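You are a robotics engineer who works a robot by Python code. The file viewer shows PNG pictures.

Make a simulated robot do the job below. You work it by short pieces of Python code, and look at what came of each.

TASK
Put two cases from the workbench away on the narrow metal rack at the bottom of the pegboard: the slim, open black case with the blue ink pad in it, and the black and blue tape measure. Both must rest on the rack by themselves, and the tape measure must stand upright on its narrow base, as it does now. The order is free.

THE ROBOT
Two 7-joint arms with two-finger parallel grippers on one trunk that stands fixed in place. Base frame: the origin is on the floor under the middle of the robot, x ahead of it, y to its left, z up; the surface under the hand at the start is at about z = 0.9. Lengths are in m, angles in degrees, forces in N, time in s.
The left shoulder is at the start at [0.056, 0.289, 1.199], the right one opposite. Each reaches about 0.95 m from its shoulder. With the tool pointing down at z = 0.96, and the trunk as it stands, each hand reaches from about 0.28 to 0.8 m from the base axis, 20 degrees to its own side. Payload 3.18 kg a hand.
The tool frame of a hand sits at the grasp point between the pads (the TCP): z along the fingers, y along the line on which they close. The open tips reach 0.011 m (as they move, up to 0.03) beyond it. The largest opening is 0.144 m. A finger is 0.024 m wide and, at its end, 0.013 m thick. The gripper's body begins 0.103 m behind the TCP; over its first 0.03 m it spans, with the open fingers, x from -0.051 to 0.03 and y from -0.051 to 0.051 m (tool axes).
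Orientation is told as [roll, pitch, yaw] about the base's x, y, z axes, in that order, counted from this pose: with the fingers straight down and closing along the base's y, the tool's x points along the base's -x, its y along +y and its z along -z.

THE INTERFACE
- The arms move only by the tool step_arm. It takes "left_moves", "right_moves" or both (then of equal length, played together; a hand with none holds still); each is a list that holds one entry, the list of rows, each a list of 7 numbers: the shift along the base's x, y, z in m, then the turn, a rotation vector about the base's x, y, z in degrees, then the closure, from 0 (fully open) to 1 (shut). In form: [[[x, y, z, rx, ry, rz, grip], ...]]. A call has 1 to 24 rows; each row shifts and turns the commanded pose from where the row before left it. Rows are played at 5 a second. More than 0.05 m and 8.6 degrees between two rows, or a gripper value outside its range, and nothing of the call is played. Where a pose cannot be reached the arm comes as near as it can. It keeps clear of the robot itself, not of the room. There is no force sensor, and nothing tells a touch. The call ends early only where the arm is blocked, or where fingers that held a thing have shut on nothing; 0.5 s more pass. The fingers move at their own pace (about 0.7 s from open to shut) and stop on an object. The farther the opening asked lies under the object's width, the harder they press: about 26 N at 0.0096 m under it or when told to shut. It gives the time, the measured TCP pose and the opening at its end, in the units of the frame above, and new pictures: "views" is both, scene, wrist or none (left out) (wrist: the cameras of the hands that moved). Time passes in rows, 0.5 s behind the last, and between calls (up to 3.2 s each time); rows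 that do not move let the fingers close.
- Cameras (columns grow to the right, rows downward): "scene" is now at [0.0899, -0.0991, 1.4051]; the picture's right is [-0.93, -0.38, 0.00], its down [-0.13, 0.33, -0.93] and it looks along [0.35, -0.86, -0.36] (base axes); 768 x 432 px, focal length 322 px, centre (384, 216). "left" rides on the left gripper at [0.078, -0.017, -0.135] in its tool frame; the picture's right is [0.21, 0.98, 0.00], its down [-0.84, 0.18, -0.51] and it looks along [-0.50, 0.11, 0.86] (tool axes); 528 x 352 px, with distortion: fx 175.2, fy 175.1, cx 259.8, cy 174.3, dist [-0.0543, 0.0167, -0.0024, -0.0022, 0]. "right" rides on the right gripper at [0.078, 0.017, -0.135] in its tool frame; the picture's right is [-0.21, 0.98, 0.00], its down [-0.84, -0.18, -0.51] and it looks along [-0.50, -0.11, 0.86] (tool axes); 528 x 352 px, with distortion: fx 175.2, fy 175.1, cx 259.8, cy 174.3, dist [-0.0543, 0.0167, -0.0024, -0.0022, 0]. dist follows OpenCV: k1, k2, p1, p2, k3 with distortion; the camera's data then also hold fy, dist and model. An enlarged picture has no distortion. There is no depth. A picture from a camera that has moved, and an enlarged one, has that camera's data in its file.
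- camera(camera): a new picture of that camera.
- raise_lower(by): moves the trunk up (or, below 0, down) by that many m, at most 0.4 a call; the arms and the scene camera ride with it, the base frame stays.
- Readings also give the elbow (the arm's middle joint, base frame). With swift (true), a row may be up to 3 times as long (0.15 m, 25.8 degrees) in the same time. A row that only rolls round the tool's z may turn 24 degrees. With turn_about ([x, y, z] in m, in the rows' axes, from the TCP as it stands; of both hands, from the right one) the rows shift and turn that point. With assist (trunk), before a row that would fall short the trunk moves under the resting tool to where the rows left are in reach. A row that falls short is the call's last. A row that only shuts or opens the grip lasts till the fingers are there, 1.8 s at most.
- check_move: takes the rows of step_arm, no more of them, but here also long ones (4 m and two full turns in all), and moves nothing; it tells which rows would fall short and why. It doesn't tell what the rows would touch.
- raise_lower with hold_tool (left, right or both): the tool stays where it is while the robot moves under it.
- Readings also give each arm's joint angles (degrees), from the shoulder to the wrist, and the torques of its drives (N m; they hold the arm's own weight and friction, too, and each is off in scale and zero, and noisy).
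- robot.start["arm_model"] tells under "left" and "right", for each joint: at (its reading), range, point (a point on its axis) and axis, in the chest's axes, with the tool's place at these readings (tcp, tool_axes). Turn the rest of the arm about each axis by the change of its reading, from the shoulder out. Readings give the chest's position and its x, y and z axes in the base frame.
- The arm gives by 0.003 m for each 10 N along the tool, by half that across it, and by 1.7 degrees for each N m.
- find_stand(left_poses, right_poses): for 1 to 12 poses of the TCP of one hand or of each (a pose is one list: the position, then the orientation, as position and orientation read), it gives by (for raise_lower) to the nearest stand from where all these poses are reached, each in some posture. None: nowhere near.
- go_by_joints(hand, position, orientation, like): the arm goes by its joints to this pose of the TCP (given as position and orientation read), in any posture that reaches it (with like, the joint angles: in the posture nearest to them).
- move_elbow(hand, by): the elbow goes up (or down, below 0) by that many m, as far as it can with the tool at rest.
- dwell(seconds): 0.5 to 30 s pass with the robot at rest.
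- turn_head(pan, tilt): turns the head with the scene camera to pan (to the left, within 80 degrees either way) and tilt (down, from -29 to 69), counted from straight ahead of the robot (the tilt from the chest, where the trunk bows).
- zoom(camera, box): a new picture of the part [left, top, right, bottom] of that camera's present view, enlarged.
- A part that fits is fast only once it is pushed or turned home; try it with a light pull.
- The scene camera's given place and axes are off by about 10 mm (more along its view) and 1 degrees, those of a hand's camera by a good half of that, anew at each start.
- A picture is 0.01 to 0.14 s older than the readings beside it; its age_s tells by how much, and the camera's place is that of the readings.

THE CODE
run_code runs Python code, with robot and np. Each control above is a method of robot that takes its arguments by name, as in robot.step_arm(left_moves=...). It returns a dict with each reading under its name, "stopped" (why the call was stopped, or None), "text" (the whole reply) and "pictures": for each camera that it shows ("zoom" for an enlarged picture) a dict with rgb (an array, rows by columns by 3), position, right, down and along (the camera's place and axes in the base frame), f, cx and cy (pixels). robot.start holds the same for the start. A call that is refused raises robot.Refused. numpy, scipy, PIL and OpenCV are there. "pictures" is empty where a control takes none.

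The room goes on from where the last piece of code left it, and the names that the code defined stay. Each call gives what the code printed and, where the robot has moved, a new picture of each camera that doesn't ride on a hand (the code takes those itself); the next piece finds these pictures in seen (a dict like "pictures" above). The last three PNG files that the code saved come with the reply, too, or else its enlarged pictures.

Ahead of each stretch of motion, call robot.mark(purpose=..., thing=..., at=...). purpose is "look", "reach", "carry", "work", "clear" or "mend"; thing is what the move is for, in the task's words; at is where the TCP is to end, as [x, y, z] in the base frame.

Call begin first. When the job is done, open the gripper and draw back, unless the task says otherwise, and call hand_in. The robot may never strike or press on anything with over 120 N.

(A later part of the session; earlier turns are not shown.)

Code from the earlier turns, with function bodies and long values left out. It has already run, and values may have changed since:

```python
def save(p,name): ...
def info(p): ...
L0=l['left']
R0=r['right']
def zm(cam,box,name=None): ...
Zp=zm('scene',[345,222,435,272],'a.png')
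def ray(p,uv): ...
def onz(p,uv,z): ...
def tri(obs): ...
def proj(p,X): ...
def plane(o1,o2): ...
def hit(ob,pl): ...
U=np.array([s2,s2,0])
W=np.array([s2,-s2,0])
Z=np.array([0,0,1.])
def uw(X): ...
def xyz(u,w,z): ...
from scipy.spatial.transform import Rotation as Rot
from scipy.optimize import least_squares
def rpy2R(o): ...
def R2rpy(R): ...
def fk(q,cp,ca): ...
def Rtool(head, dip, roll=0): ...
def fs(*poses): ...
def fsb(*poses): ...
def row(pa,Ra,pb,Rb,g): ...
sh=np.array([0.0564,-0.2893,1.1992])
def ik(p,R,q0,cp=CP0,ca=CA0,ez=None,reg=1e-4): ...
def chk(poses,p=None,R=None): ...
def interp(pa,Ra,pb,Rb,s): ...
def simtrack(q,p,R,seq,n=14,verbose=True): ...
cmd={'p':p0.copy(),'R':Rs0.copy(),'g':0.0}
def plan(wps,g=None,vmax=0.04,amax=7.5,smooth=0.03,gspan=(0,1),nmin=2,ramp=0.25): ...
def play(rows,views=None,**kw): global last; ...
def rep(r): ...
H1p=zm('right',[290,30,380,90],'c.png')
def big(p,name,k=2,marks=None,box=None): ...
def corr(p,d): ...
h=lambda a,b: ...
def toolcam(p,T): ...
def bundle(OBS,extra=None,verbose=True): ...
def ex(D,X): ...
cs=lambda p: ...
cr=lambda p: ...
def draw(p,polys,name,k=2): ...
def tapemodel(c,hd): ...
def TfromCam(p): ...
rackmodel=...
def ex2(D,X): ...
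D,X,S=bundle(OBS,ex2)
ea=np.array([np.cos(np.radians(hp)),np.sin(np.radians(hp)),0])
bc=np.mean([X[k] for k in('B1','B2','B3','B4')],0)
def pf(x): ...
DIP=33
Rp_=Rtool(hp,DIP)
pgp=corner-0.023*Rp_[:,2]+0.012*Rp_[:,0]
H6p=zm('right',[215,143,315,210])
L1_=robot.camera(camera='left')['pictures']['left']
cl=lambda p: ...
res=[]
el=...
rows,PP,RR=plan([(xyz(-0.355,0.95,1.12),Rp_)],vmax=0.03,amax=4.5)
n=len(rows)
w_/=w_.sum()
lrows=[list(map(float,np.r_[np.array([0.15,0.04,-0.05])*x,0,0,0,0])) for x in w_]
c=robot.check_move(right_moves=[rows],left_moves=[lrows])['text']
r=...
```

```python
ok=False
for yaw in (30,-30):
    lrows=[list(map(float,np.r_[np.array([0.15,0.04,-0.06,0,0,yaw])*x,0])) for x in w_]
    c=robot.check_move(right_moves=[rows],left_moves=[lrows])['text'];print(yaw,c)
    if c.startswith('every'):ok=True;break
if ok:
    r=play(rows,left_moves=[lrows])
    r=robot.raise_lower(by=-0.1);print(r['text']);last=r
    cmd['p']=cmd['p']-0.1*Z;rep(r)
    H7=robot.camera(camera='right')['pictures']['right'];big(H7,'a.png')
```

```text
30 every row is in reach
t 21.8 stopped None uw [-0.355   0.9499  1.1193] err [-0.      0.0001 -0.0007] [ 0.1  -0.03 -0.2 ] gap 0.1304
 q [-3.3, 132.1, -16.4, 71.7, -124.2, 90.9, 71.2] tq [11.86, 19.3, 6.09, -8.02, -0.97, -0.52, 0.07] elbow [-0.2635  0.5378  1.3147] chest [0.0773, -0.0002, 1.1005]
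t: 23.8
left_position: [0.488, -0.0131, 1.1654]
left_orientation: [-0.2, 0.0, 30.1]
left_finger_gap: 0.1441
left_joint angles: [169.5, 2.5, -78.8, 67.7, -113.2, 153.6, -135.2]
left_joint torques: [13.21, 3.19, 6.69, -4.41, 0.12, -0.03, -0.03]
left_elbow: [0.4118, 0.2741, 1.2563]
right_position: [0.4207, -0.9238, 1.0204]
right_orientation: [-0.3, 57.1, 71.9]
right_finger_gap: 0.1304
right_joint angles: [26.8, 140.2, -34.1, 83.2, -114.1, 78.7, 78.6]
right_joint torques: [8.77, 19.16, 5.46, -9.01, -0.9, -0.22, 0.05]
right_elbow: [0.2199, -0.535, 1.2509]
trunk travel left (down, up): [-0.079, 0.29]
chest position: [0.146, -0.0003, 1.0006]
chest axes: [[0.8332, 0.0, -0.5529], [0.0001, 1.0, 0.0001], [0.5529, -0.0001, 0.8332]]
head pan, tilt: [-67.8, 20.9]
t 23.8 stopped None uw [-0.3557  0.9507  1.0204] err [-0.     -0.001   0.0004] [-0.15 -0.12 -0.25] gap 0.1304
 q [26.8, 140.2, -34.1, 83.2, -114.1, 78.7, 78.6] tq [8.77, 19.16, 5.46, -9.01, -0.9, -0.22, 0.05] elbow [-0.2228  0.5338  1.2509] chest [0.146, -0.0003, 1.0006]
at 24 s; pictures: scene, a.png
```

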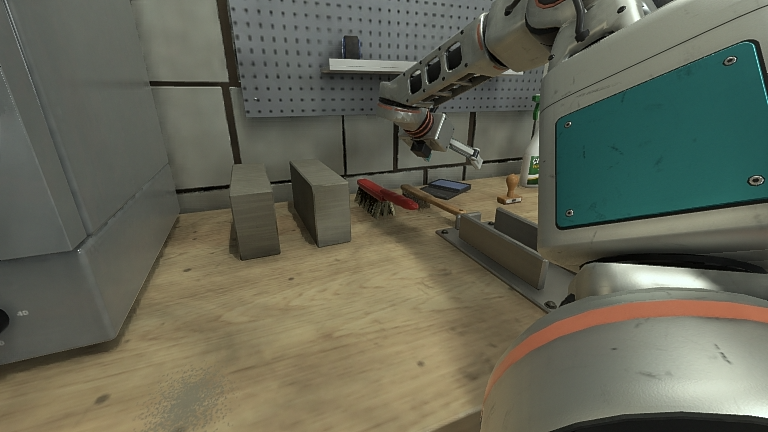

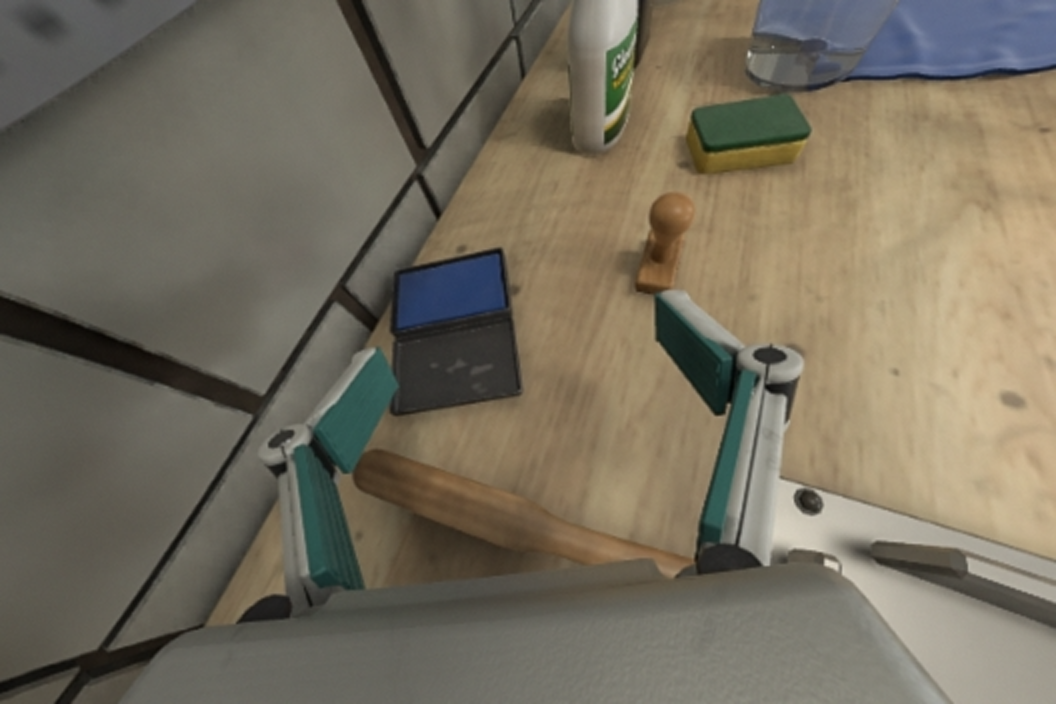

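```python
H7p=zm('right',[150,105,310,212])
def padmodel(o=None,R=None):
    if o is None:o=bc;R=np.stack([ea,el,Z],1)
    def rect(a0,a1,z):return [o+R@np.array(v) for v in((a0,-.054,z),(a1,-.054,z),(a1,.054,z),(a0,.054,z))]
    return [rect(-.0353,.0353,.0155),rect(-.108,-.038,.0078)]
draw(cr(H7p),padmodel(),'a.png')
for uv in [(0,603),(281,292),(548,0)]:print(uw(onz(cr(H6p),h(*uv),0.8997)))
for uv in [(0,396),(338,237),(826,0)]:print(uw(onz(cr(H1p),h(*uv),0.8997)))
for uv in [(206,625),(440,219),(524,77)]:print(uw(onz(cr(H7),h(*uv),0.8997)))
print('brick',*[ (uw(x),e) for x,e in [tri([(cr(H6p),h(232,201)),(cr(H1p),h(246,45)),(cs(Zp),(253,50))]),tri([(cr(H6p),h(262,162)),(cr(H1p),h(288,8)),(cs(Zp),(285,43))])]])
H7f=zm('right',[125,160,215,245]);H7g=zm('right',[318,135,418,215]);big(H7f,'b.png');big(H7g,'c.png')
```

```text
None {'position': [0.4242, -0.8514, 1.1583], 'right': [-0.8964, 0.4065, -0.1768], 'down': [0.4417, 0.7863, -0.432], 'along': [-0.0367, -0.4653, -0.8844], 'f': 568.0, 'cx': 362.8, 'cy': 228.6, 'age_s': 0.027} (354, 528, 3)
Traceback (most recent call last):
  File "code34", line 7, in <module>
    draw(cr(H7p),padmodel(),'a.png')
                 ~~~~~~~~^^
  File "code34", line 4, in padmodel
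    if o is None:o=bc;R=np.stack([ea,el,Z],1)
                        ~~~~~~~~^^^^^^^^^^^^^
ValueError: all input arrays must have the same shape
at 24 s; pictures: 338_zoom.png
```

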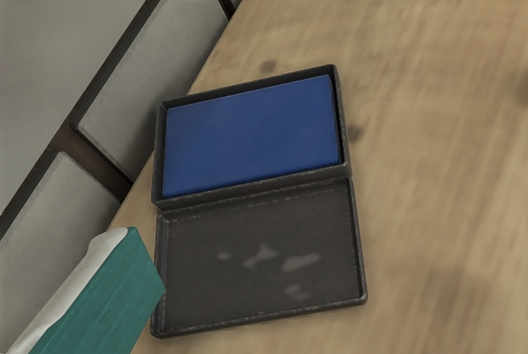

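```python
el=np.cross(Z,ea)
draw(cr(H7p),padmodel(),'a.png')
for uv in [(0,603),(281,292),(548,0)]:print(uw(onz(cr(H6p),h(*uv),0.8997)))
for uv in [(0,396),(338,237),(826,0)]:print(uw(onz(cr(H1p),h(*uv),0.8997)))
for uv in [(206,625),(440,219),(524,77)]:print(uw(onz(cr(H7),h(*uv),0.8997)))
print('brick',*[ (uw(x),e) for x,e in [tri([(cr(H6p),h(232,201)),(cr(H1p),h(246,45)),(cs(Zp),(253,50)),(cr(H7p),(62,151))]),tri([(cr(H6p),h(262,162)),(cr(H1p),h(288,8)),(cs(Zp),(285,43)),(cr(H7p),(76,127))])]])
H7f=zm('right',[125,160,215,245]);H7g=zm('right',[318,135,418,215]);big(H7f,'b.png');big(H7g,'c.png')
```

```text
[-0.2629  1.1395  0.8997]
[-0.3913  1.1407  0.8997]
[-0.5266  1.141   0.8997]
[-0.3218  1.1392  0.8997]
[-0.4185  1.1392  0.8997]
[-0.5645  1.1419  0.8997]
[-0.1474  1.1326  0.8997]
[-0.5391  1.1365  0.8997]
[-0.8208  1.1414  0.8997]
brick (array([-0.393 ,  1.1462,  0.9472]), [0.0012, 0.0014, 0.0015, 0.0025]) (array([-0.4078,  1.1484,  0.9475]), [0.0016, 0.0037, 0.001, 0.0035])
None {'position': [0.4242, -0.8514, 1.1583], 'right': [-0.8964, 0.4065, -0.1768], 'down': [0.4417, 0.7863, -0.432], 'along': [-0.0367, -0.4653, -0.8844], 'f': 707.2, 'cx': 634.6, 'cy': 57.9, 'age_s': 0.027} (354, 528, 3)
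None {'position': [0.4242, -0.8514, 1.1583], 'right': [-0.8964, 0.4065, -0.1768], 'down': [0.4417, 0.7863, -0.432], 'along': [-0.0367, -0.4653, -0.8844], 'f': 743.1, 'cx': -211.6, 'cy': 171.8, 'age_s': 0.027} (354, 528, 3)
at 24 s; pictures: a.png, b.png, c.png
```

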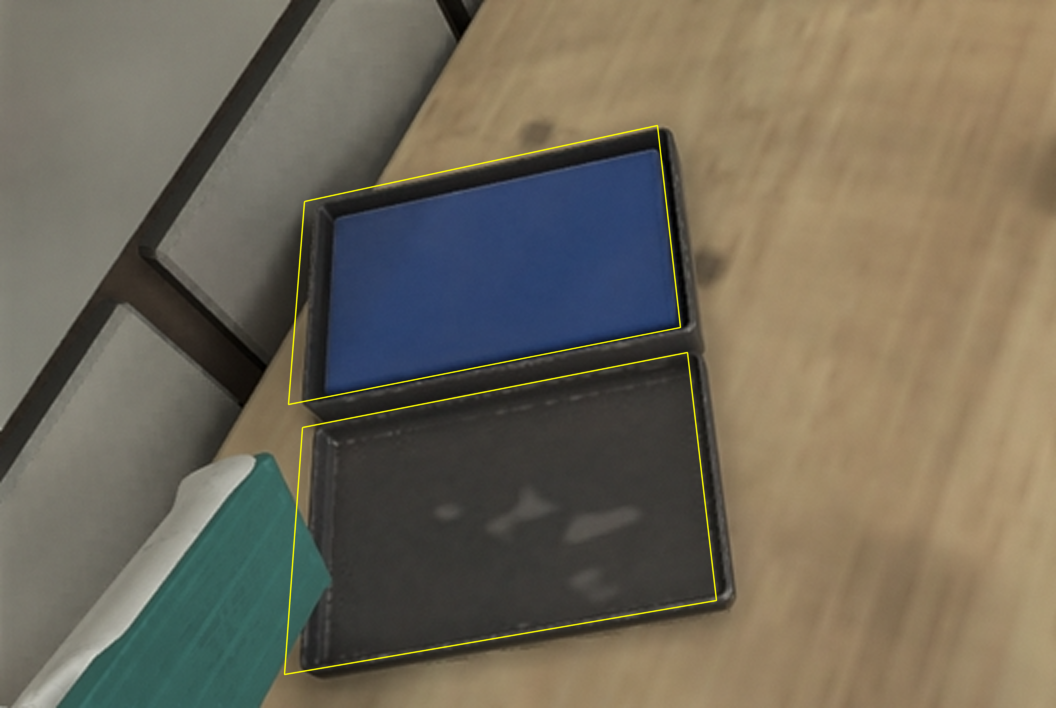

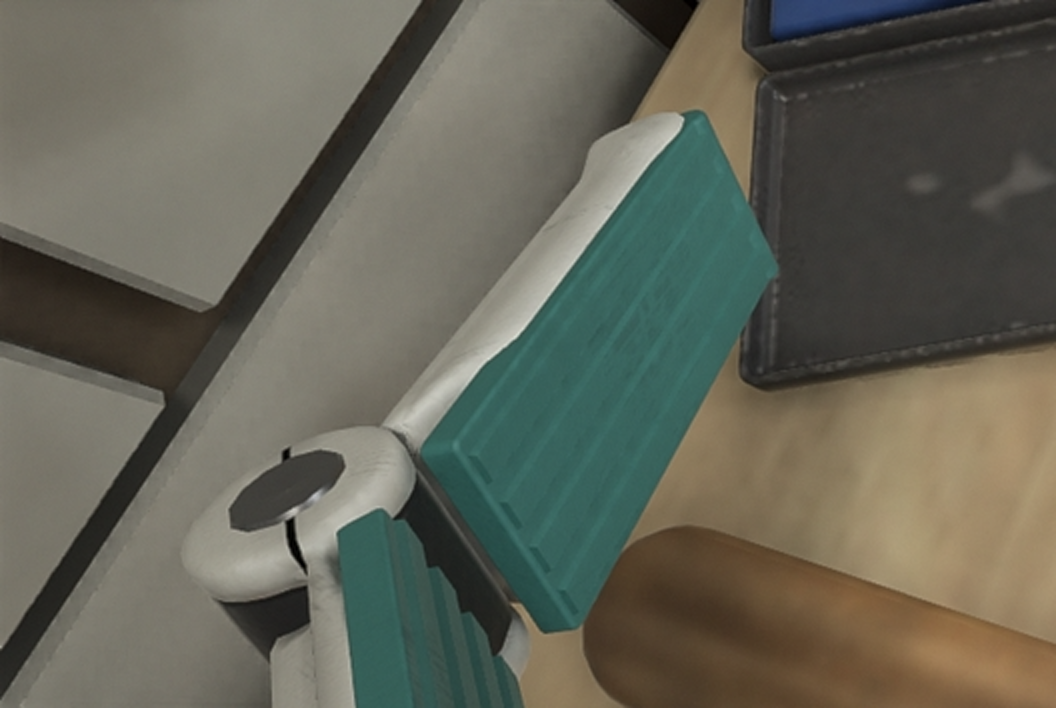

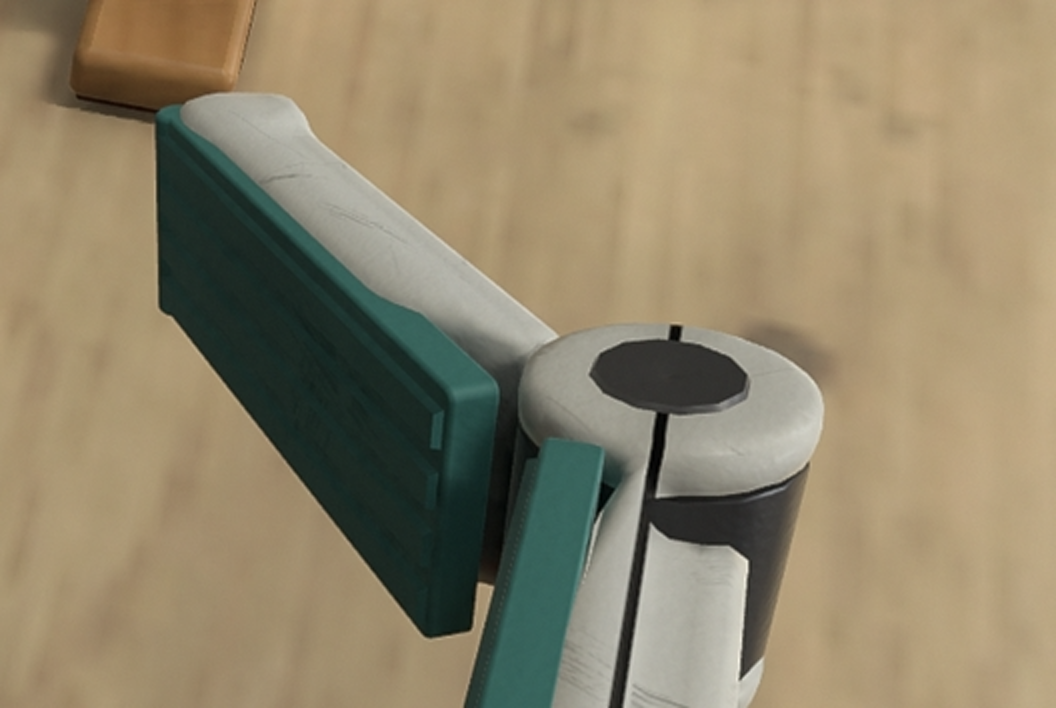

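```python
PADL={'B1':(.035,-.0536,.0155),'B2':(.035,.0536,.0155),'B3':(-.035,.0536,.0155),'B4':(-.035,-.0536,.0155),'L1':(-.1076,-.0536,.0078),'L2':(-.1076,.0536,.0078),'L3':(-.038,.0536,.0078),'L4':(-.038,-.0536,.0078)}
def fitpad(obs,o0,R0_,free=(0,1,2,5)):
    def mk(v):
        w=np.zeros(6);w[list(free)]=v;return o0+w[:3],R0_@Rot.from_rotvec(w[3:]).as_matrix()
    def f(v):
        o,R=mk(v);return np.concatenate([(proj(p,o+R@np.array(PADL[k]))[0]-uv) for p,k,uv in obs])
    s=least_squares(f,np.zeros(len(free)));o,R=mk(s.x);print('rms px',np.sqrt(np.mean(s.fun**2)).round(2),'o',o,uw(o),'rpy',Rot.from_matrix(R).as_euler('xyz',degrees=True).round(2));return o,R
RB=np.stack([ea,el,Z],1)
o7,R7=fitpad([(cr(H7p),k,h(*uv)) for k,uv in {'B1':(670,130),'B2':(316,204),'B3':(304,405),'B4':(695,328),'L1':(733,599),'L2':(302,670),'L3':(317,427),'L4':(703,353)}.items()],bc,RB)
T7=TfromCam(H7);print(pf(o7),T7[0]-cmd['p'],np.degrees(Rot.from_matrix(T7[1]@cmd['R'].T).as_rotvec()))
corner=bc-0.014*ea-0.004*el+0.003*Z
pgp=corner-0.023*Rp_[:,2]+0.012*Rp_[:,0]
ppre=pgp-0.012*ea+0.028*Z
print(chk([(ppre-0.03*ea+0.04*Z-0.01*el,Rp_),(ppre,Rp_),(pgp,Rp_),(pgp+0.01*ea+0.005*el,Rp_)],cmd['p'],cmd['R']))
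robot.mark(purpose='reach',thing='open black case with the blue ink pad',at=pgp.tolist())
rows,PP,RR=plan([(ppre-0.025*ea+0.035*Z-0.01*el,Rp_),(ppre,Rp_)],g=1-0.121/0.144,vmax=0.028,smooth=0.02,ramp=0.3,gspan=(0,0.4))
print(len(rows));c=robot.check_move(right_moves=[rows])['text'];print(c)
if c.startswith('every'):
    r=play(rows,'wrist');H8=r['pictures']['right'];big(H8,'a.png');T8=TfromCam(H8)
    H8p=zm('right',[150,115,380,268]);draw(cr(H8p),padmodel(),'b.png')
    Sx=robot.camera(camera='scene')['pictures']['scene'];uv=proj(cs(Sx),bc)[0]
    S8=zm('scene',[int(uv[0]-85),int(uv[1]-52),int(uv[0]+55),int(uv[1]+27)]);big(S8,'c.png',2)
```

```text
rms px 0.77 o [ 0.4432 -1.0756  0.8988] [-0.4472  1.074   0.8988] rpy [   0.      0.   -107.56]
[-0.0007 -0.0039 -0.0009] [-0.0019 -0.0015 -0.0005] [-0.1343 -0.0055 -0.1588]
every row is in reach
8
every row is in reach
t 25.7 stopped None uw [-0.4137  1.0562  0.9515] err [-0.0003 -0.0001 -0.0018] [-0.15 -0.12 -0.35] gap 0.1213
 q [2.8, 122.7, -15.8, 48.9, -114.3, 73.5, 66.8] tq [12.33, 20.84, 4.34, -8.63, -0.9, -0.56, 0.05] elbow [-0.2236  0.6259  1.1354] chest [0.1459, -0.0003, 1.0005]
None {'position': [0.459, -0.9681, 1.0911], 'right': [-0.8951, 0.4087, -0.1781], 'down': [0.4444, 0.7857, -0.4304], 'along': [-0.0359, -0.4643, -0.8849], 'f': 388.0, 'cx': 250.1, 'cy': 135.9, 'age_s': 0.023} (354, 528, 3)
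None {'position': [0.2612, -0.0992, 1.18], 'right': [-0.9257, -0.3782, 0.0001], 'down': [-0.1348, 0.3298, -0.9344], 'along': [0.3533, -0.865, -0.3562], 'f': 1760.6, 'cx': 110.6, 'cy': 437.5, 'age_s': 0.026} (432, 768, 3)
at 26 s; pictures: scene, a.png, b.png, c.png
```

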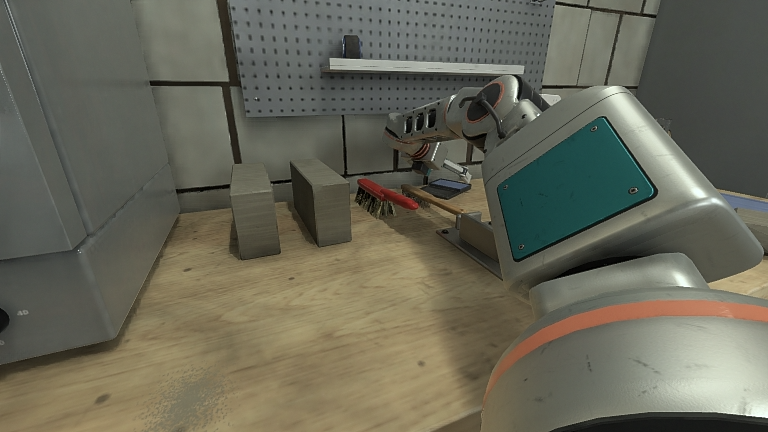

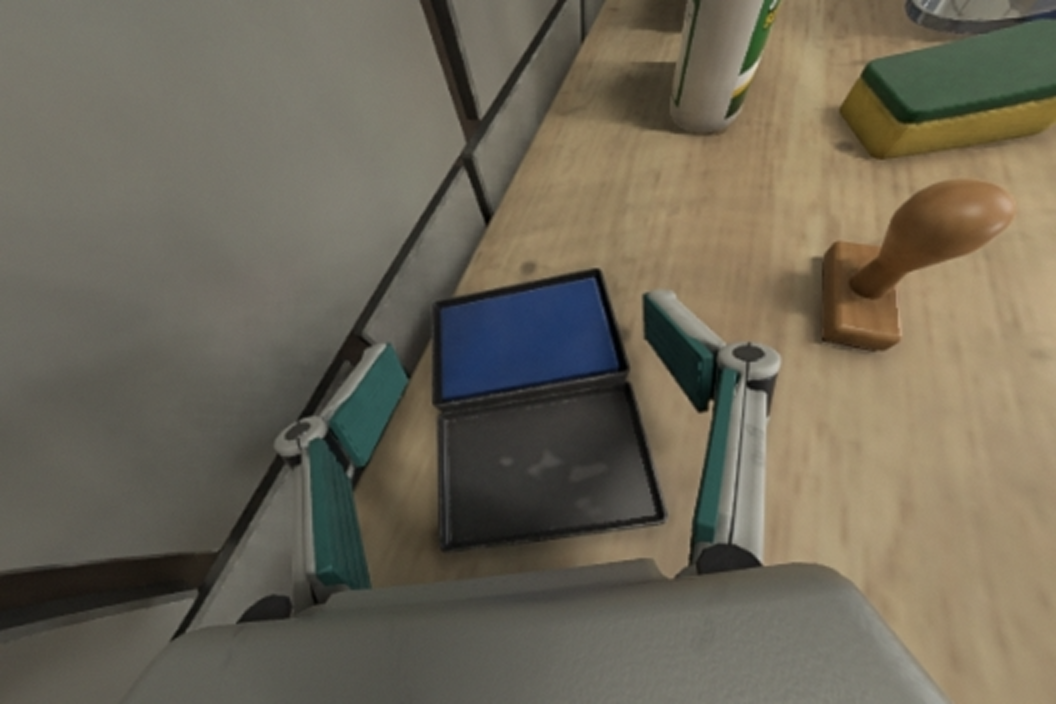

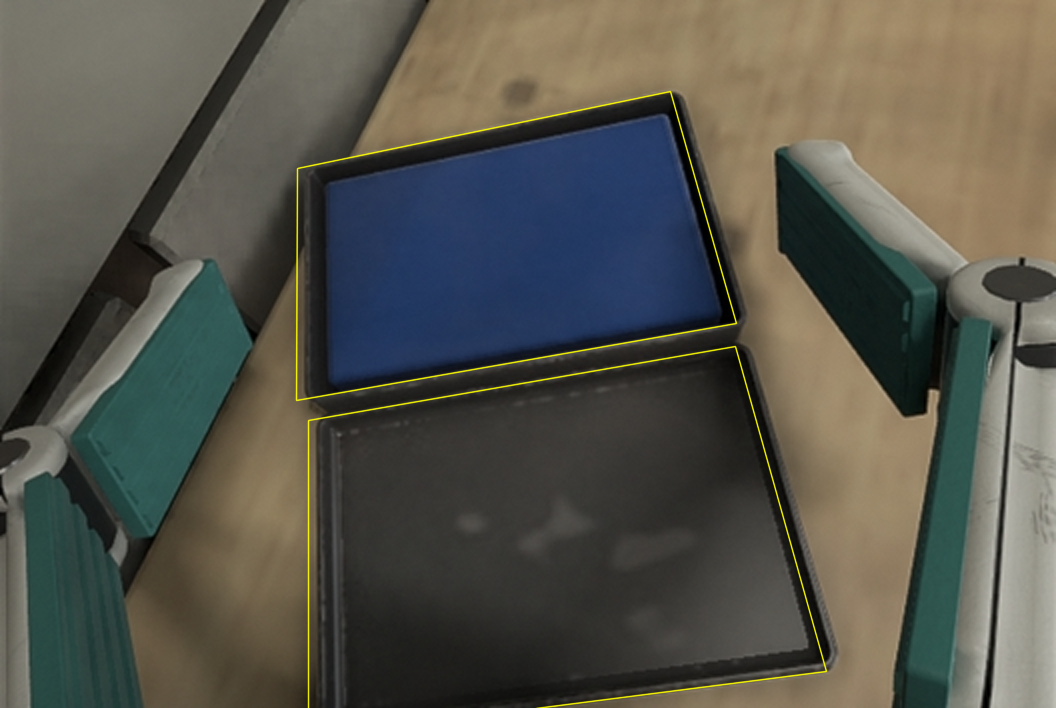

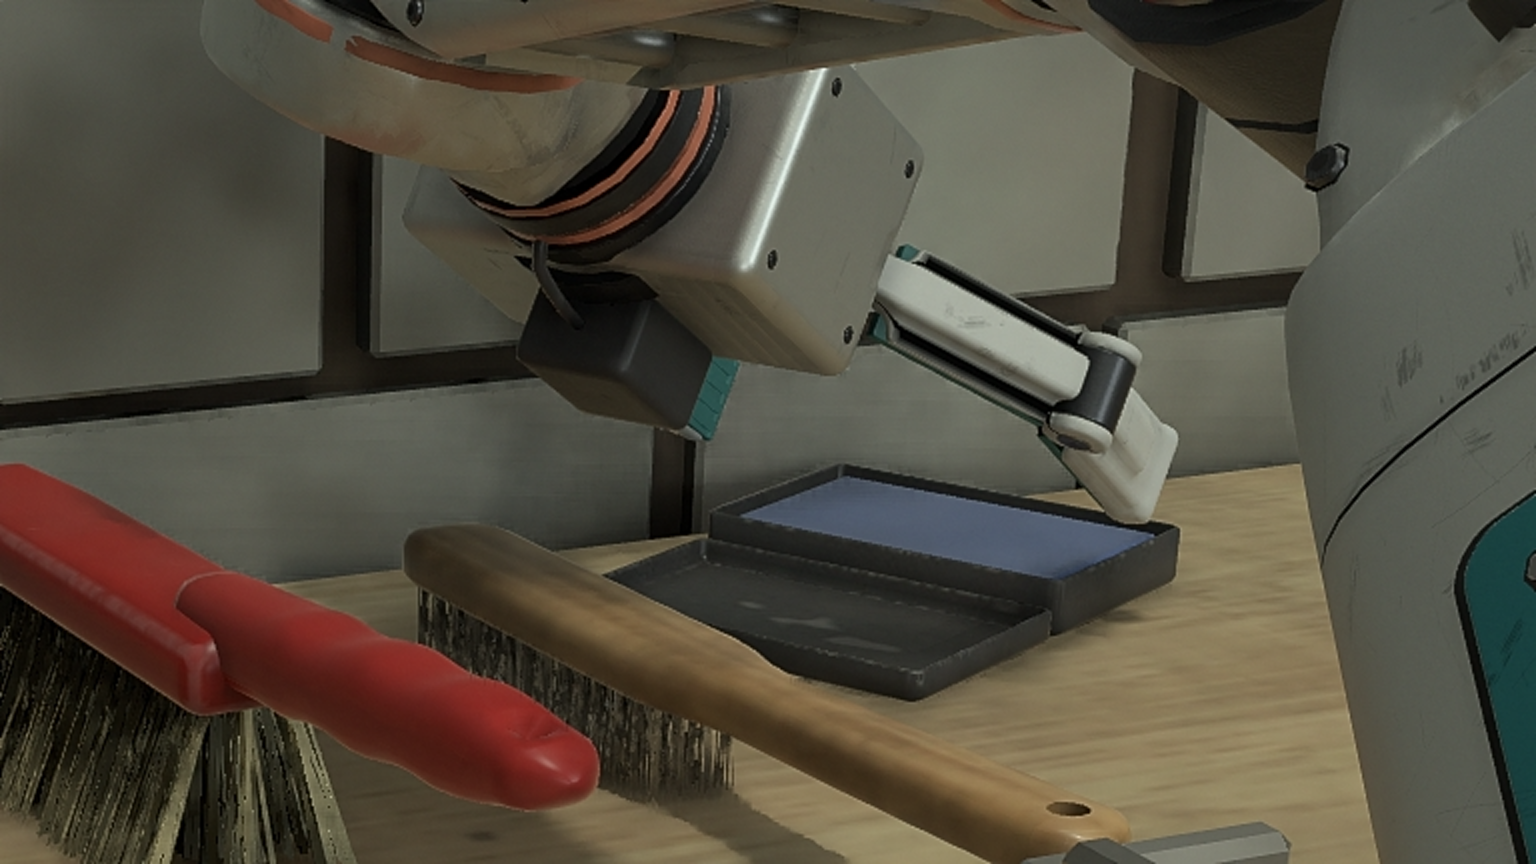

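```python
o8,R8=fitpad([(cr(H8p),k,h(*uv)) for k,uv in {'B1':(680,92),'B2':(307,168),'B3':(306,401),'B4':(745,323),'L1':(836,668),'L3':(317,420),'L4':(747,344)}.items()],bc,RB)
print('case in tool',T8[1].T@(o8-T8[0]),'tcp rel case',RB.T@(T8[0]-o8),'cmd rel',pf(cmd['p']))
print('rot err',np.degrees(Rot.from_matrix(T8[1]@cmd['R'].T).as_rotvec()))
os_,Rs_=fitpad([(cs(S8),k,h(*uv)) for k,uv in {'B1':(1178,528),'B2':(842,464),'B3':(709,511),'B4':(1057,584),'L1':(917,672),'L3':(705,538),'L4':(1050,609)}.items()],bc,RB,free=(0,1,2))
print(os_-bc)
def shift(p,d): q=dict(p);q['position']=np.array(p['position'])+d;return q
cS=shift(cs(S8),bc-os_);cH=shift(cr(H8p),bc-o8)
x,e=tri([(cS,h(1177,428)),(cH,h(846,143))]);print('tip top outer',pf(x),e, 'tool',T8[1].T@(x-(bc-o8)-T8[0]))
# rays against lateral planes
for nm,c_,uv,lat in [('R inner top',cH,h(777,149),-.0607),('R inner bot',cH,h(778,250),-.0607),('L inner top',cH,h(215,260),.0607),('L inner bot',cH,h(252,345),.0607),('R outer bot',cS,h(1146,523),-.072),('R inner bot s',cS,h(1116,519),-.0627),('R outer top',cS,h(1177,428),-.073),('L inner bot s',cS,h(706,441),.0607)]:
    off=(RB.T@(T8[0]-o8))[1]
    x=hit((c_,uv),(bc+el*(lat+off),el));print(nm,pf(x),'tool',T8[1].T@(x-(bc-o8)-T8[0]))
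x=hit((cS,h(688,431)),(bc+el*(-0.017),el));print('under block',pf(x),T8[1].T@(x-(bc-o8)-T8[0]))
```

```text
rms px 0.67 o [ 0.4444 -1.0763  0.8998] [-0.4468  1.0753  0.8998] rpy [   0.      0.   -107.56]
case in tool [-0.0241 -0.0019  0.0593] tcp rel case [-0.0366 -0.0018  0.0525] cmd rel [-0.0388 -0.004   0.0536]
rot err [-0.0776 -0.1197 -0.2894]
rms px 0.76 o [ 0.4464 -1.0778  0.9002] [-0.4465  1.0778  0.9002] rpy [   0.     0.  -107.6]
[-0.0003 -0.0003  0.0005]
tip top outer [-0.0173 -0.074   0.0561] [0.0005, 0.0005] tool [0.0139 0.072  0.0145]
R inner top [-0.0122 -0.0625  0.0503] tool [0.0118 0.0606 0.0218]
R inner bot [-0.0241 -0.0625  0.0278] tool [-0.0136  0.0607  0.0241]
L inner top [-0.0143  0.0589  0.0534] tool [ 0.0126 -0.0608  0.018 ]
L inner bot [-0.0271  0.0589  0.0348] tool [-0.0099 -0.0607  0.0174]
R outer bot [-0.0288 -0.0738  0.0334] tool [-0.0114  0.072   0.0172]
R inner bot s [-0.0269 -0.0645  0.0325] tool [-0.0112  0.0627  0.0192]
R outer top [-0.0182 -0.0748  0.0567] tool [0.0139 0.0729 0.0134]
L inner bot s [-0.0313  0.0589  0.0342] tool [-0.0127 -0.0607  0.0143]
under block [-0.1596 -0.017   0.0729] [-0.0498  0.0157 -0.1143]
at 26 s; pictures: none, as the robot has not moved
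```

```python
pgp=cmd['p']+0.011*ea-0.0275*Z
robot.mark(purpose='reach',thing='open black case with the blue ink pad',at=pgp.tolist())
rows,PP,RR=plan([(pgp,Rp_)],vmax=0.009,ramp=0.3)
rows+=[[0,0,0,0,0,0,cmd['g']],[0,0,0,0,0,0,0.4]]
c=robot.check_move(right_moves=[rows])['text'];print(len(rows),c)
if c.startswith('every'):
    r=play(rows,'wrist');H9=r['pictures']['right'];T9=TfromCam(H9)
    H9p=zm('right',[140,115,400,288]);draw(cr(H9p),padmodel(o8,R8),'b.png')
    uv=proj(cs(Sx),bc)[0]
    S9=zm('scene',[int(uv[0]-70),int(uv[1]-42),int(uv[0]+50),int(uv[1]+25)]);big(S9,'c.png',2)
```

```text
7 every row is in reach
t 27.6 stopped None uw [-0.4236  1.06    0.9267] err [-0.0013  0.0008  0.0009] [-0.24 -0.09 -0.35] gap 0.1102
 q [-0.5, 120.6, -14.3, 47.5, -114.4, 71.0, 68.8] tq [11.97, 20.56, 4.08, -8.54, -0.81, -0.48, 0.1] elbow [-0.226   0.6296  1.122 ] chest [0.1458, -0.0002, 1.0006]
None {'position': [0.4558, -0.9782, 1.0652], 'right': [-0.8943, 0.4098, -0.1799], 'down': [0.4461, 0.7844, -0.4309], 'along': [-0.0355, -0.4656, -0.8843], 'f': 340.4, 'cx': 240.9, 'cy': 119.8, 'age_s': 0.036} (354, 528, 3)
None {'position': [0.2611, -0.0991, 1.1801], 'right': [-0.9257, -0.3782, 0.0], 'down': [-0.1347, 0.3297, -0.9344], 'along': [0.3534, -0.8651, -0.3561], 'f': 2060.5, 'cx': 32.0, 'cy': 449.6, 'age_s': 0.038} (432, 768, 3)
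at 28 s; pictures: scene, b.png, c.png
```

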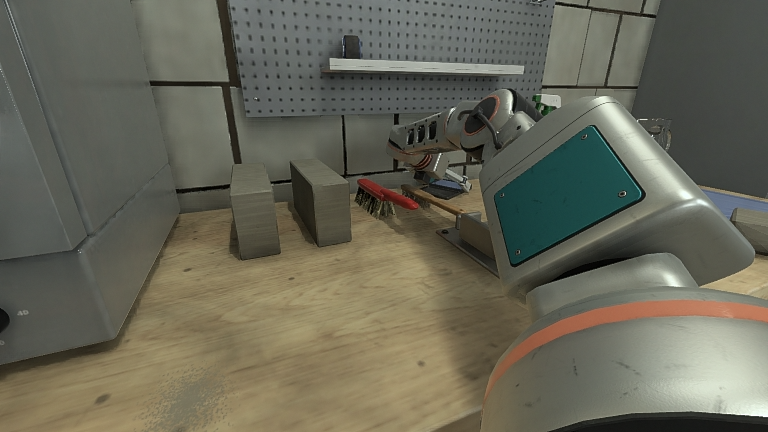

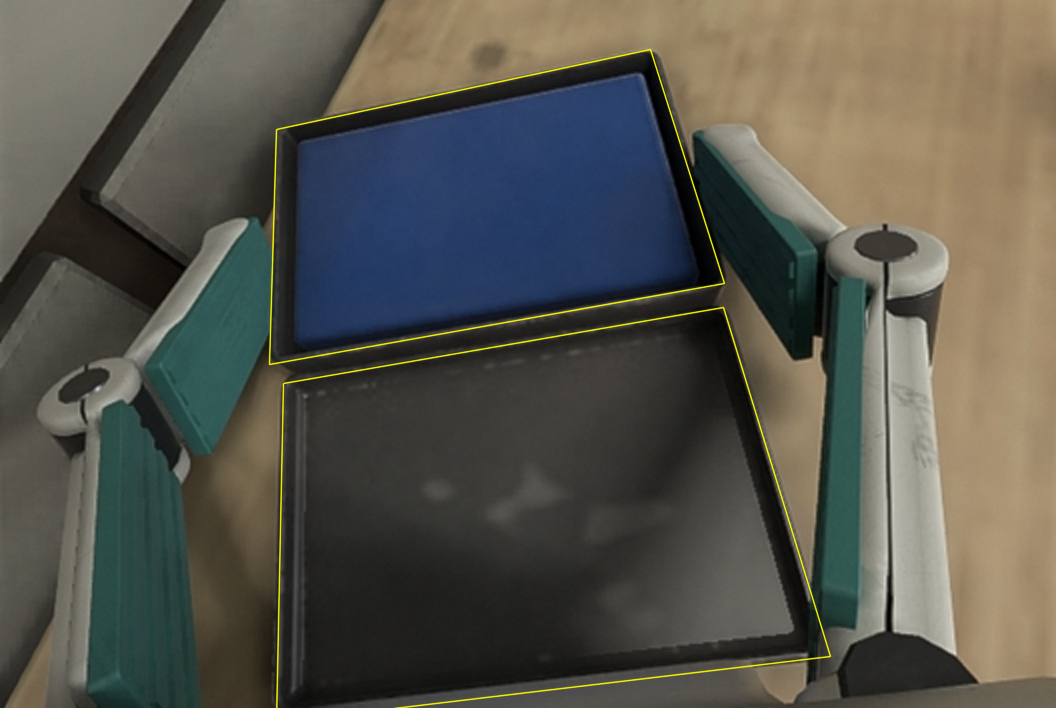

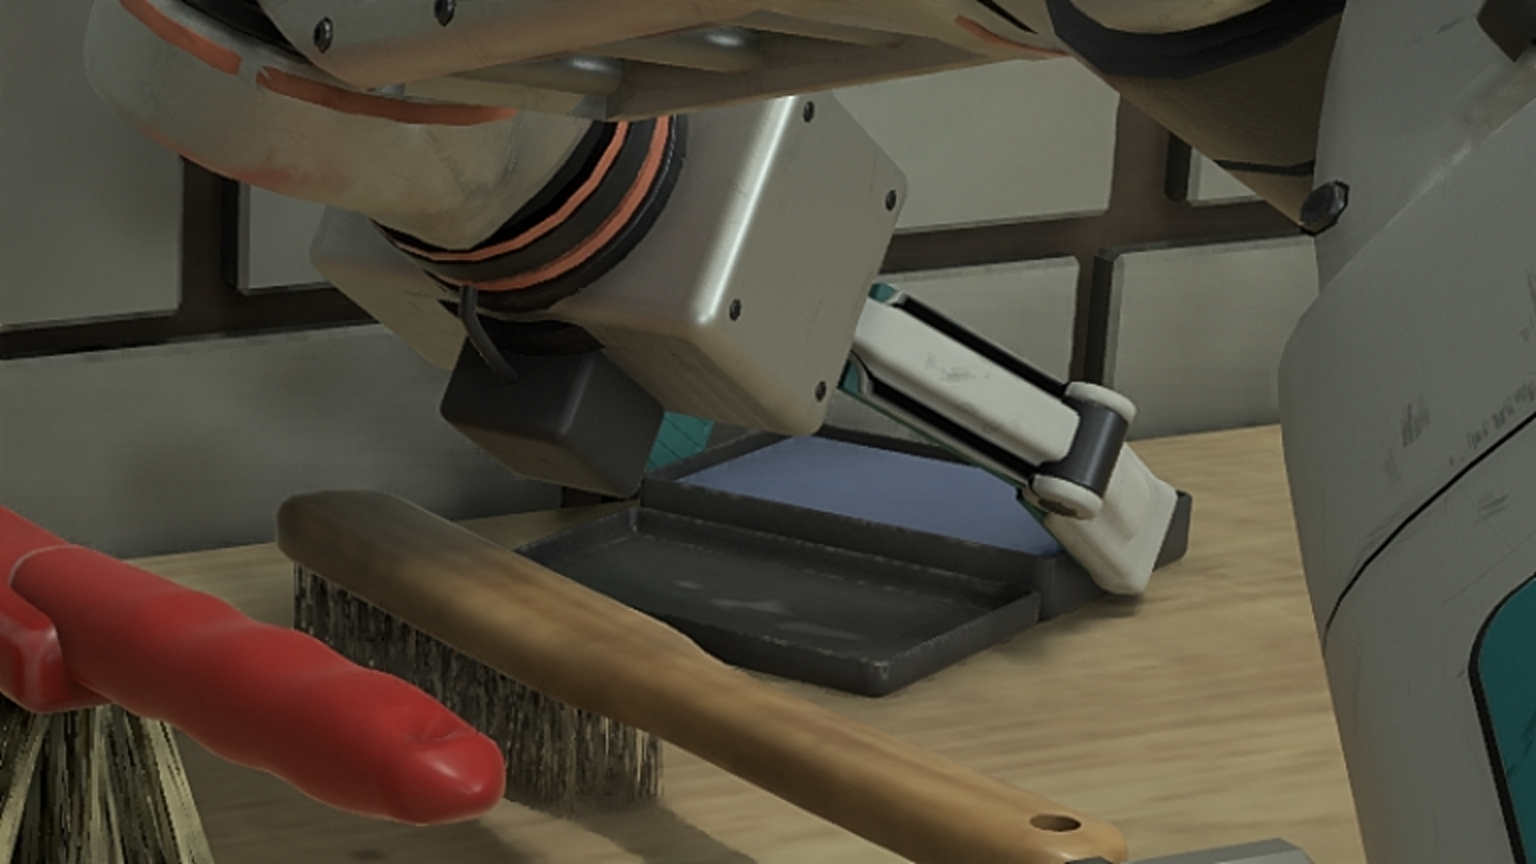

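```python
robot.mark(purpose='carry',thing='open black case with the blue ink pad',at=xyz(-0.285,1.06,1.262).tolist())
rows,PP,RR=plan([(cmd['p']+0.07*Z-0.018*W,Rp_)],vmax=0.02,ramp=0.35)
r=play(rows,'wrist');H10=r['pictures']['right'];T10=TfromCam(H10)
def carry(o,R,Ta,Tb): return Tb[0]+Tb[1]@Ta[1].T@(o-Ta[0]),Tb[1]@Ta[1].T@R
H10p=zm('right',[140,115,400,288]);draw(cr(H10p),padmodel(*carry(o8,R8,T9,T10)),'b.png')
S10=zm('scene',[int(uv[0]-80),int(uv[1]-62),int(uv[0]+60),int(uv[1]+17)]);big(S10,'c.png',2)
```

```text
t 29.2 stopped None uw [-0.4265  1.0423  0.9959] err [-0.003  -0.0015  0.0001] [-0.16 -0.18 -0.16] gap 0.1102
 q [10.0, 124.7, -20.4, 50.3, -113.6, 75.0, 62.8] tq [11.18, 23.31, 4.4, -9.4, -0.91, -0.54, -0.02] elbow [-0.2299  0.612   1.1584] chest [0.1458, -0.0003, 1.0006]
None {'position': [0.4426, -0.9676, 1.1329], 'right': [-0.8958, 0.4069, -0.1786], 'down': [0.443, 0.7865, -0.4303], 'along': [-0.0347, -0.4647, -0.8848], 'f': 340.4, 'cx': 240.9, 'cy': 119.8, 'age_s': 0.049} (354, 528, 3)
None {'position': [0.2611, -0.0992, 1.18], 'right': [-0.9257, -0.3782, -0.0001], 'down': [-0.1347, 0.3298, -0.9344], 'along': [0.3534, -0.865, -0.3562], 'f': 1760.6, 'cx': 83.2, 'cy': 492.2, 'age_s': 0.018} (432, 768, 3)
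at 29 s; pictures: scene, b.png, c.png
```

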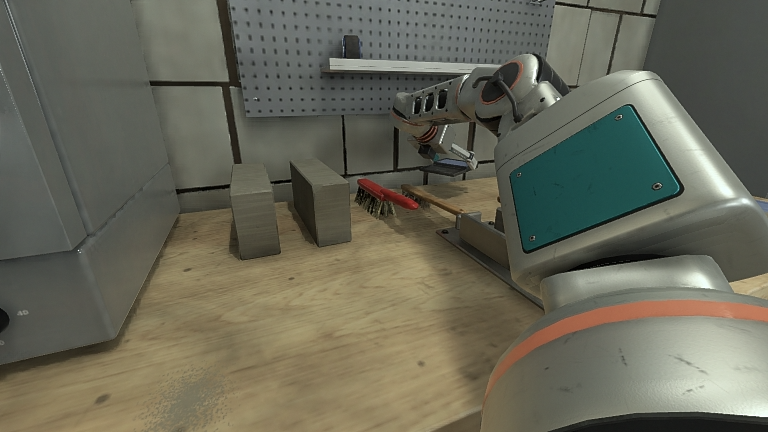

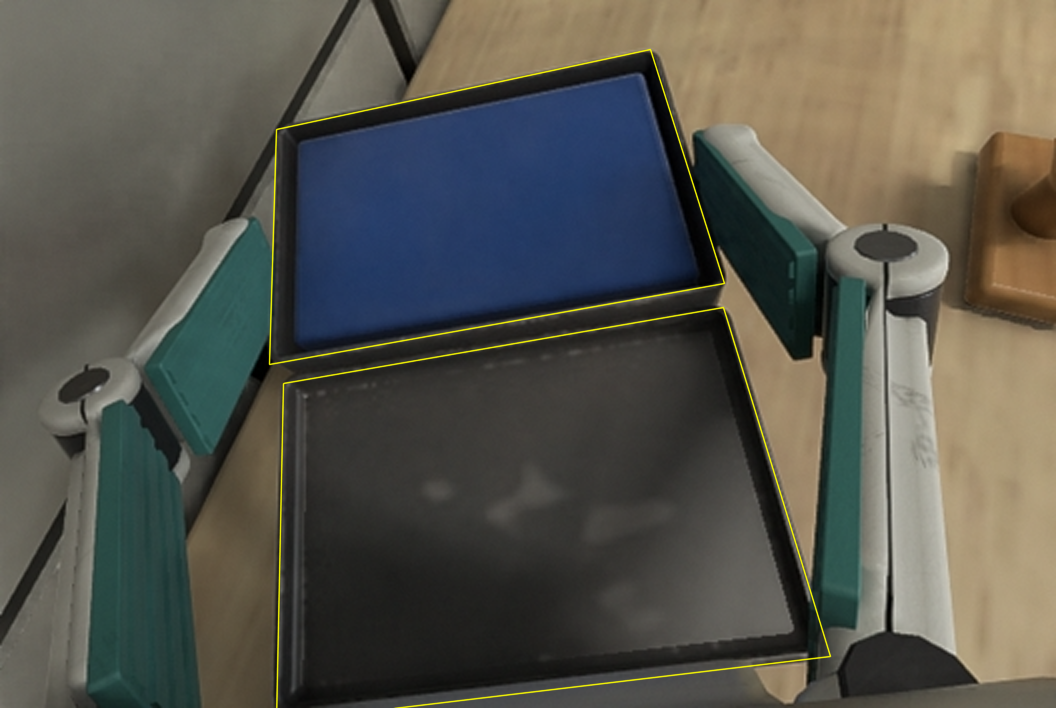

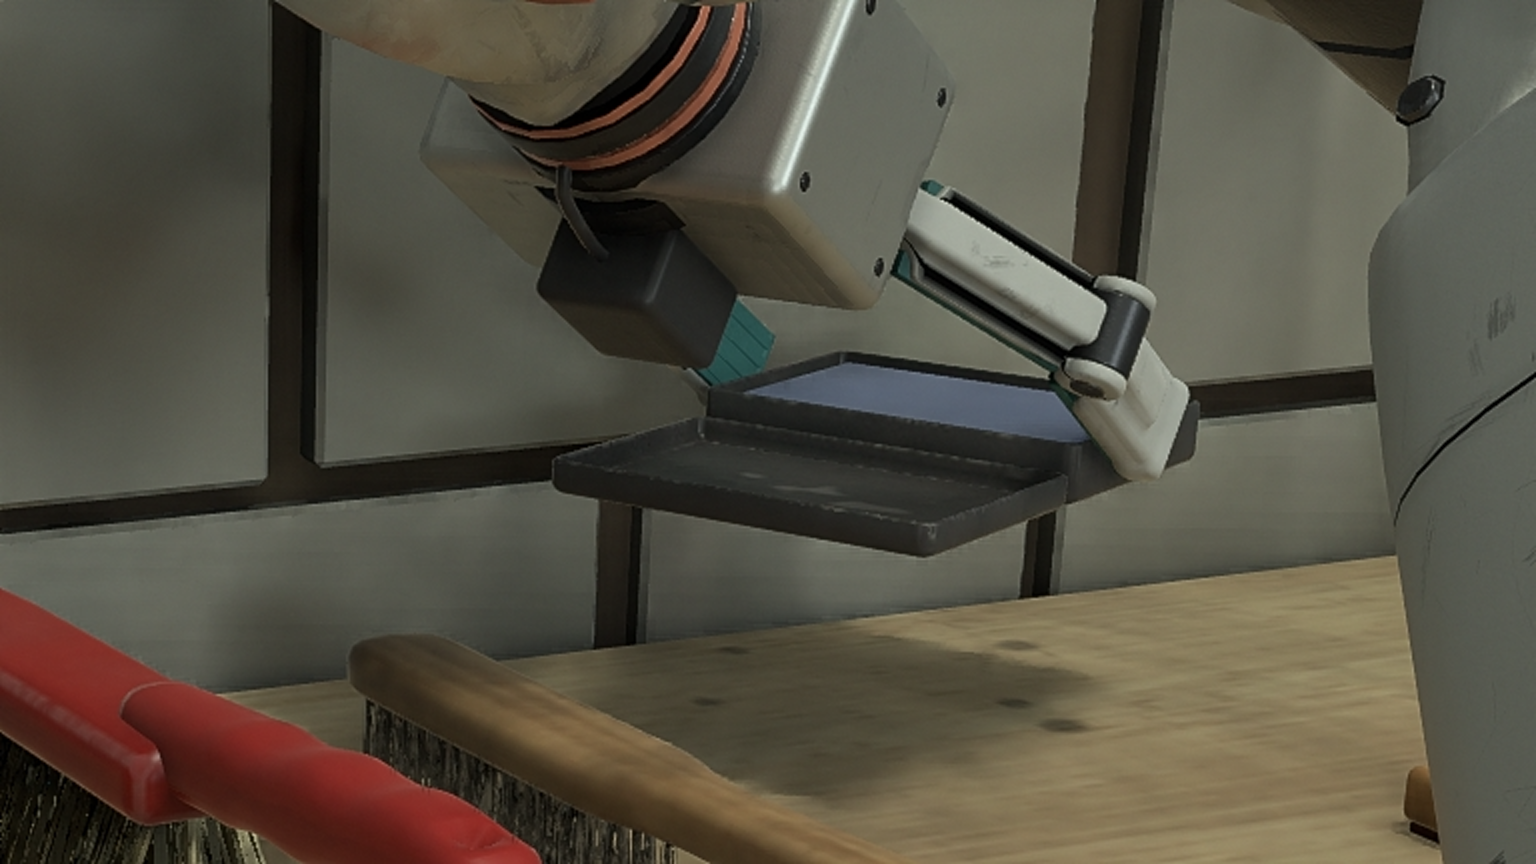

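```python
Rr_=Rtool(-45,DIP)
rows,PP,RR=plan([(xyz(-0.37,0.97,1.03),Rtool(-82,DIP)),(xyz(-0.29,0.925,1.10),Rr_)],vmax=0.03,amax=6.5,smooth=0.03,ramp=0.3)
c=robot.check_move(right_moves=[rows])['text'];print(len(rows),c)
if c.startswith('every'):
    r=play(rows)
    if r['stopped'] is None and r['right_finger_gap']>0.1:
        r=robot.raise_lower(by=0.2);print(r['text']);last=r
        cmd['p']=cmd['p']+0.2*Z;rep(r)
    H11=robot.camera(camera='right')['pictures']['right'];T11=TfromCam(H11)
    H11p=zm('right',[110,70,410,270]);draw(cr(H11p),padmodel(*carry(o8,R8,T9,T11))+rackmodel(),'b.png')
```

```text
14 every row is in reach
t 32.4 stopped None uw [-0.291   0.9244  1.0976] err [-0.0011 -0.0003 -0.0024] [-0.11 -0.03 -0.18] gap 0.1102
 q [79.1, 136.0, -42.7, 97.9, -98.2, 52.4, 18.0] tq [-1.45, 14.32, 11.58, -6.45, -0.3, -1.08, 0.0] elbow [-0.3901  0.3953  1.1796] chest [0.1465, 0.0004, 0.9982]
t: 35.5
left_position: [0.4886, -0.0138, 1.3643]
left_orientation: [-0.2, -0.1, 30.1]
left_finger_gap: 0.1441
left_joint angles: [140.8, -6.1, -102.9, 44.1, -101.7, 147.3, -155.2]
left_joint torques: [15.17, 4.68, 4.5, -5.08, -0.05, -0.06, 0.0]
left_elbow: [0.296, 0.2196, 1.4636]
right_position: [0.448, -0.8614, 1.2996]
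right_orientation: [0.3, 57.1, 135.2]
right_finger_gap: 0.1102
right_joint angles: [28.5, 126.8, -27.9, 89.3, -105.3, 53.1, 27.0]
right_joint torques: [4.27, 19.12, 11.28, -6.43, -0.4, -1.01, -0.03]
right_elbow: [-0.0113, -0.5873, 1.3946]
trunk travel left (down, up): [-0.279, 0.09]
chest position: [0.0371, 0.0002, 1.1988]
chest axes: [[0.9996, 0.0, -0.0291], [0.0, 1.0, 0.0], [0.0291, 0.0, 0.9996]]
head pan, tilt: [-67.8, 20.9]
t 35.5 stopped None uw [-0.2923  0.9259  1.2996] err [-0.001  -0.0023 -0.0004] [-0.19  0.04 -0.05] gap 0.1102
 q [28.5, 126.8, -27.9, 89.3, -105.3, 53.1, 27.0] tq [4.27, 19.12, 11.28, -6.43, -0.4, -1.01, -0.03] elbow [-0.4233  0.4073  1.3946] chest [0.0371, 0.0002, 1.1988]
None {'position': [0.3869, -0.8227, 1.4378], 'right': [-0.7718, -0.6119, -0.1731], 'down': [-0.4989, 0.7514, -0.4318], 'along': [0.3943, -0.2469, -0.8852], 'f': 295.1, 'cx': 261.6, 'cy': 183.3, 'age_s': 0.04} (354, 528, 3)
at 36 s; pictures: scene, b.png
```

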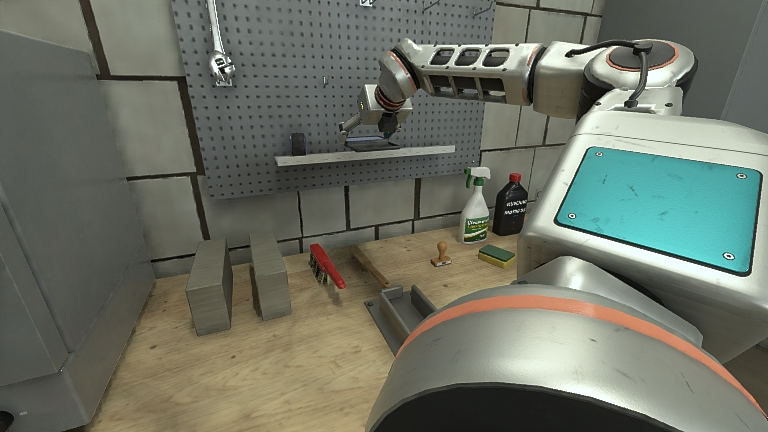

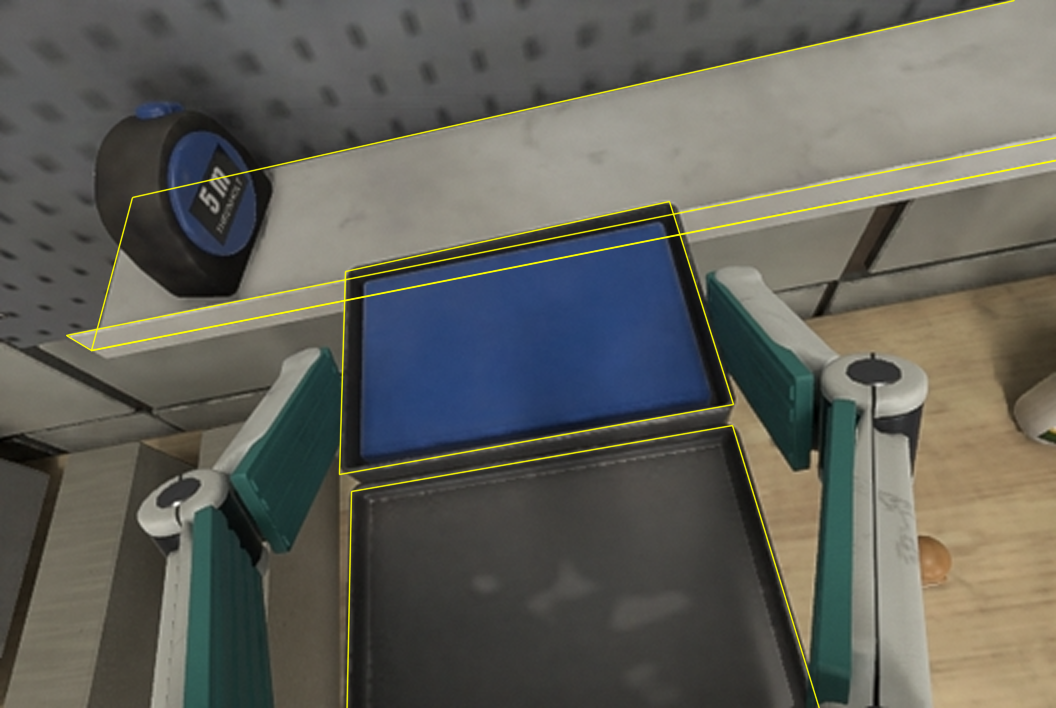

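```python
oc=T9[1].T@(o8-T9[0]);Rc=T9[1].T@R8;print(oc)
def seat(u,wfar,zfar,tilt):
    t=np.radians(tilt);ax=W*np.cos(t)-Z*np.sin(t);Rcase=np.stack([ax,U,np.cross(ax,U)],1)
    o=xyz(u,wfar,zfar)-0.036*ax;R=Rcase@Rc.T
    R=Rot.from_matrix(R).as_matrix()
    return o-R@oc,R
ps,Rs=seat(-0.29,1.113,1.2275,8.8);print(uw(ps),R2rpy(Rs),np.linalg.norm(ps-0.251*Rs[:,2]-sh))
ph=ps+0.012*Z-0.005*W
print(chk([(ph,Rs),(ps,Rs),(ps+0.004*W,Rs)],cmd['p'],cmd['R']))
robot.mark(purpose='carry',thing='open black case with the blue ink pad',at=ps.tolist())
rows,PP,RR=plan([(ph+0.018*Z-0.03*W,Rtool(-45,40)),(ph,Rs)],vmax=0.022,smooth=0.015,ramp=0.33)
c=robot.check_move(right_moves=[rows])['text'];print(len(rows),c)
for p_,R_ in zip(PP,RR):print(uw(p_+R_@(oc+Rc@[.036,0,0])),uw(p_+R_@(oc+Rc@[-.108,0,0])))
if c.startswith('every'):
    r=play(rows,'wrist');H12=r['pictures']['right'];T12=TfromCam(H12)
    H12p=zm('right',[110,90,410,290]);draw(cr(H12p),padmodel(*carry(o8,R8,T9,T12))+rackmodel(),'b.png')
    S12=zm('scene',[280,105,420,184]);big(S12,'c.png',2)
    print(uw(T12[0]),uw(cmd['p']))
```

```text
[-0.0084 -0.0018  0.0362]
[-0.2917  1.0559  1.2633] [ -0.2519  48.294  134.3641] 0.6773577195422695
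every row is in reach
9 every row is in reach
[-0.288   0.9868  1.2732] [-0.289   0.8428  1.2735]
[-0.288   0.9904  1.2727] [-0.2891  0.8464  1.2736]
[-0.2882  1.001   1.2711] [-0.2893  0.857   1.274 ]
[-0.2885  1.0186  1.2684] [-0.2896  0.8747  1.2746]
[-0.2889  1.0395  1.2652] [-0.29    0.8958  1.2754]
[-0.2893  1.0602  1.2617] [-0.2903  0.9169  1.2759]
[-0.2896  1.0802  1.2559] [-0.2905  0.9373  1.2737]
[-0.2899  1.0959  1.2475] [-0.2903  0.9533  1.2677]
[-0.29    1.105   1.2415] [-0.2901  0.9626  1.2631]
[-0.29    1.108   1.2395] [-0.29    0.9657  1.2615]
t 37.9 stopped None uw [-0.2923  1.0506  1.2758] err [-0.0007 -0.0002  0.0005] [-0.48 -0.24  0.05] gap 0.1102
 q [-20.5, 121.5, 6.9, 41.8, -81.5, 60.8, -6.1] tq [11.87, 22.63, 7.33, -6.46, 0.02, -1.2, -0.02] elbow [-0.3079  0.5361  1.3657] chest [0.037, 0.0003, 1.1989]
None {'position': [0.4891, -0.9273, 1.4232], 'right': [-0.7914, -0.5899, -0.1603], 'down': [-0.5315, 0.7935, -0.2964], 'along': [0.3021, -0.1494, -0.9416], 'f': 294.3, 'cx': 261.5, 'cy': 147.6, 'age_s': 0.051} (354, 528, 3)
None {'position': [0.09, -0.0991, 1.4044], 'right': [-0.9257, -0.3782, -0.0001], 'down': [-0.1346, 0.3297, -0.9345], 'along': [0.3534, -0.865, -0.3561], 'f': 1760.6, 'cx': 569.9, 'cy': 607.0, 'age_s': 0.02} (432, 768, 3)
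[-0.2926  1.0514  1.2755] [-0.2917  1.0509  1.2753]
at 38 s; pictures: scene, b.png, c.png
```

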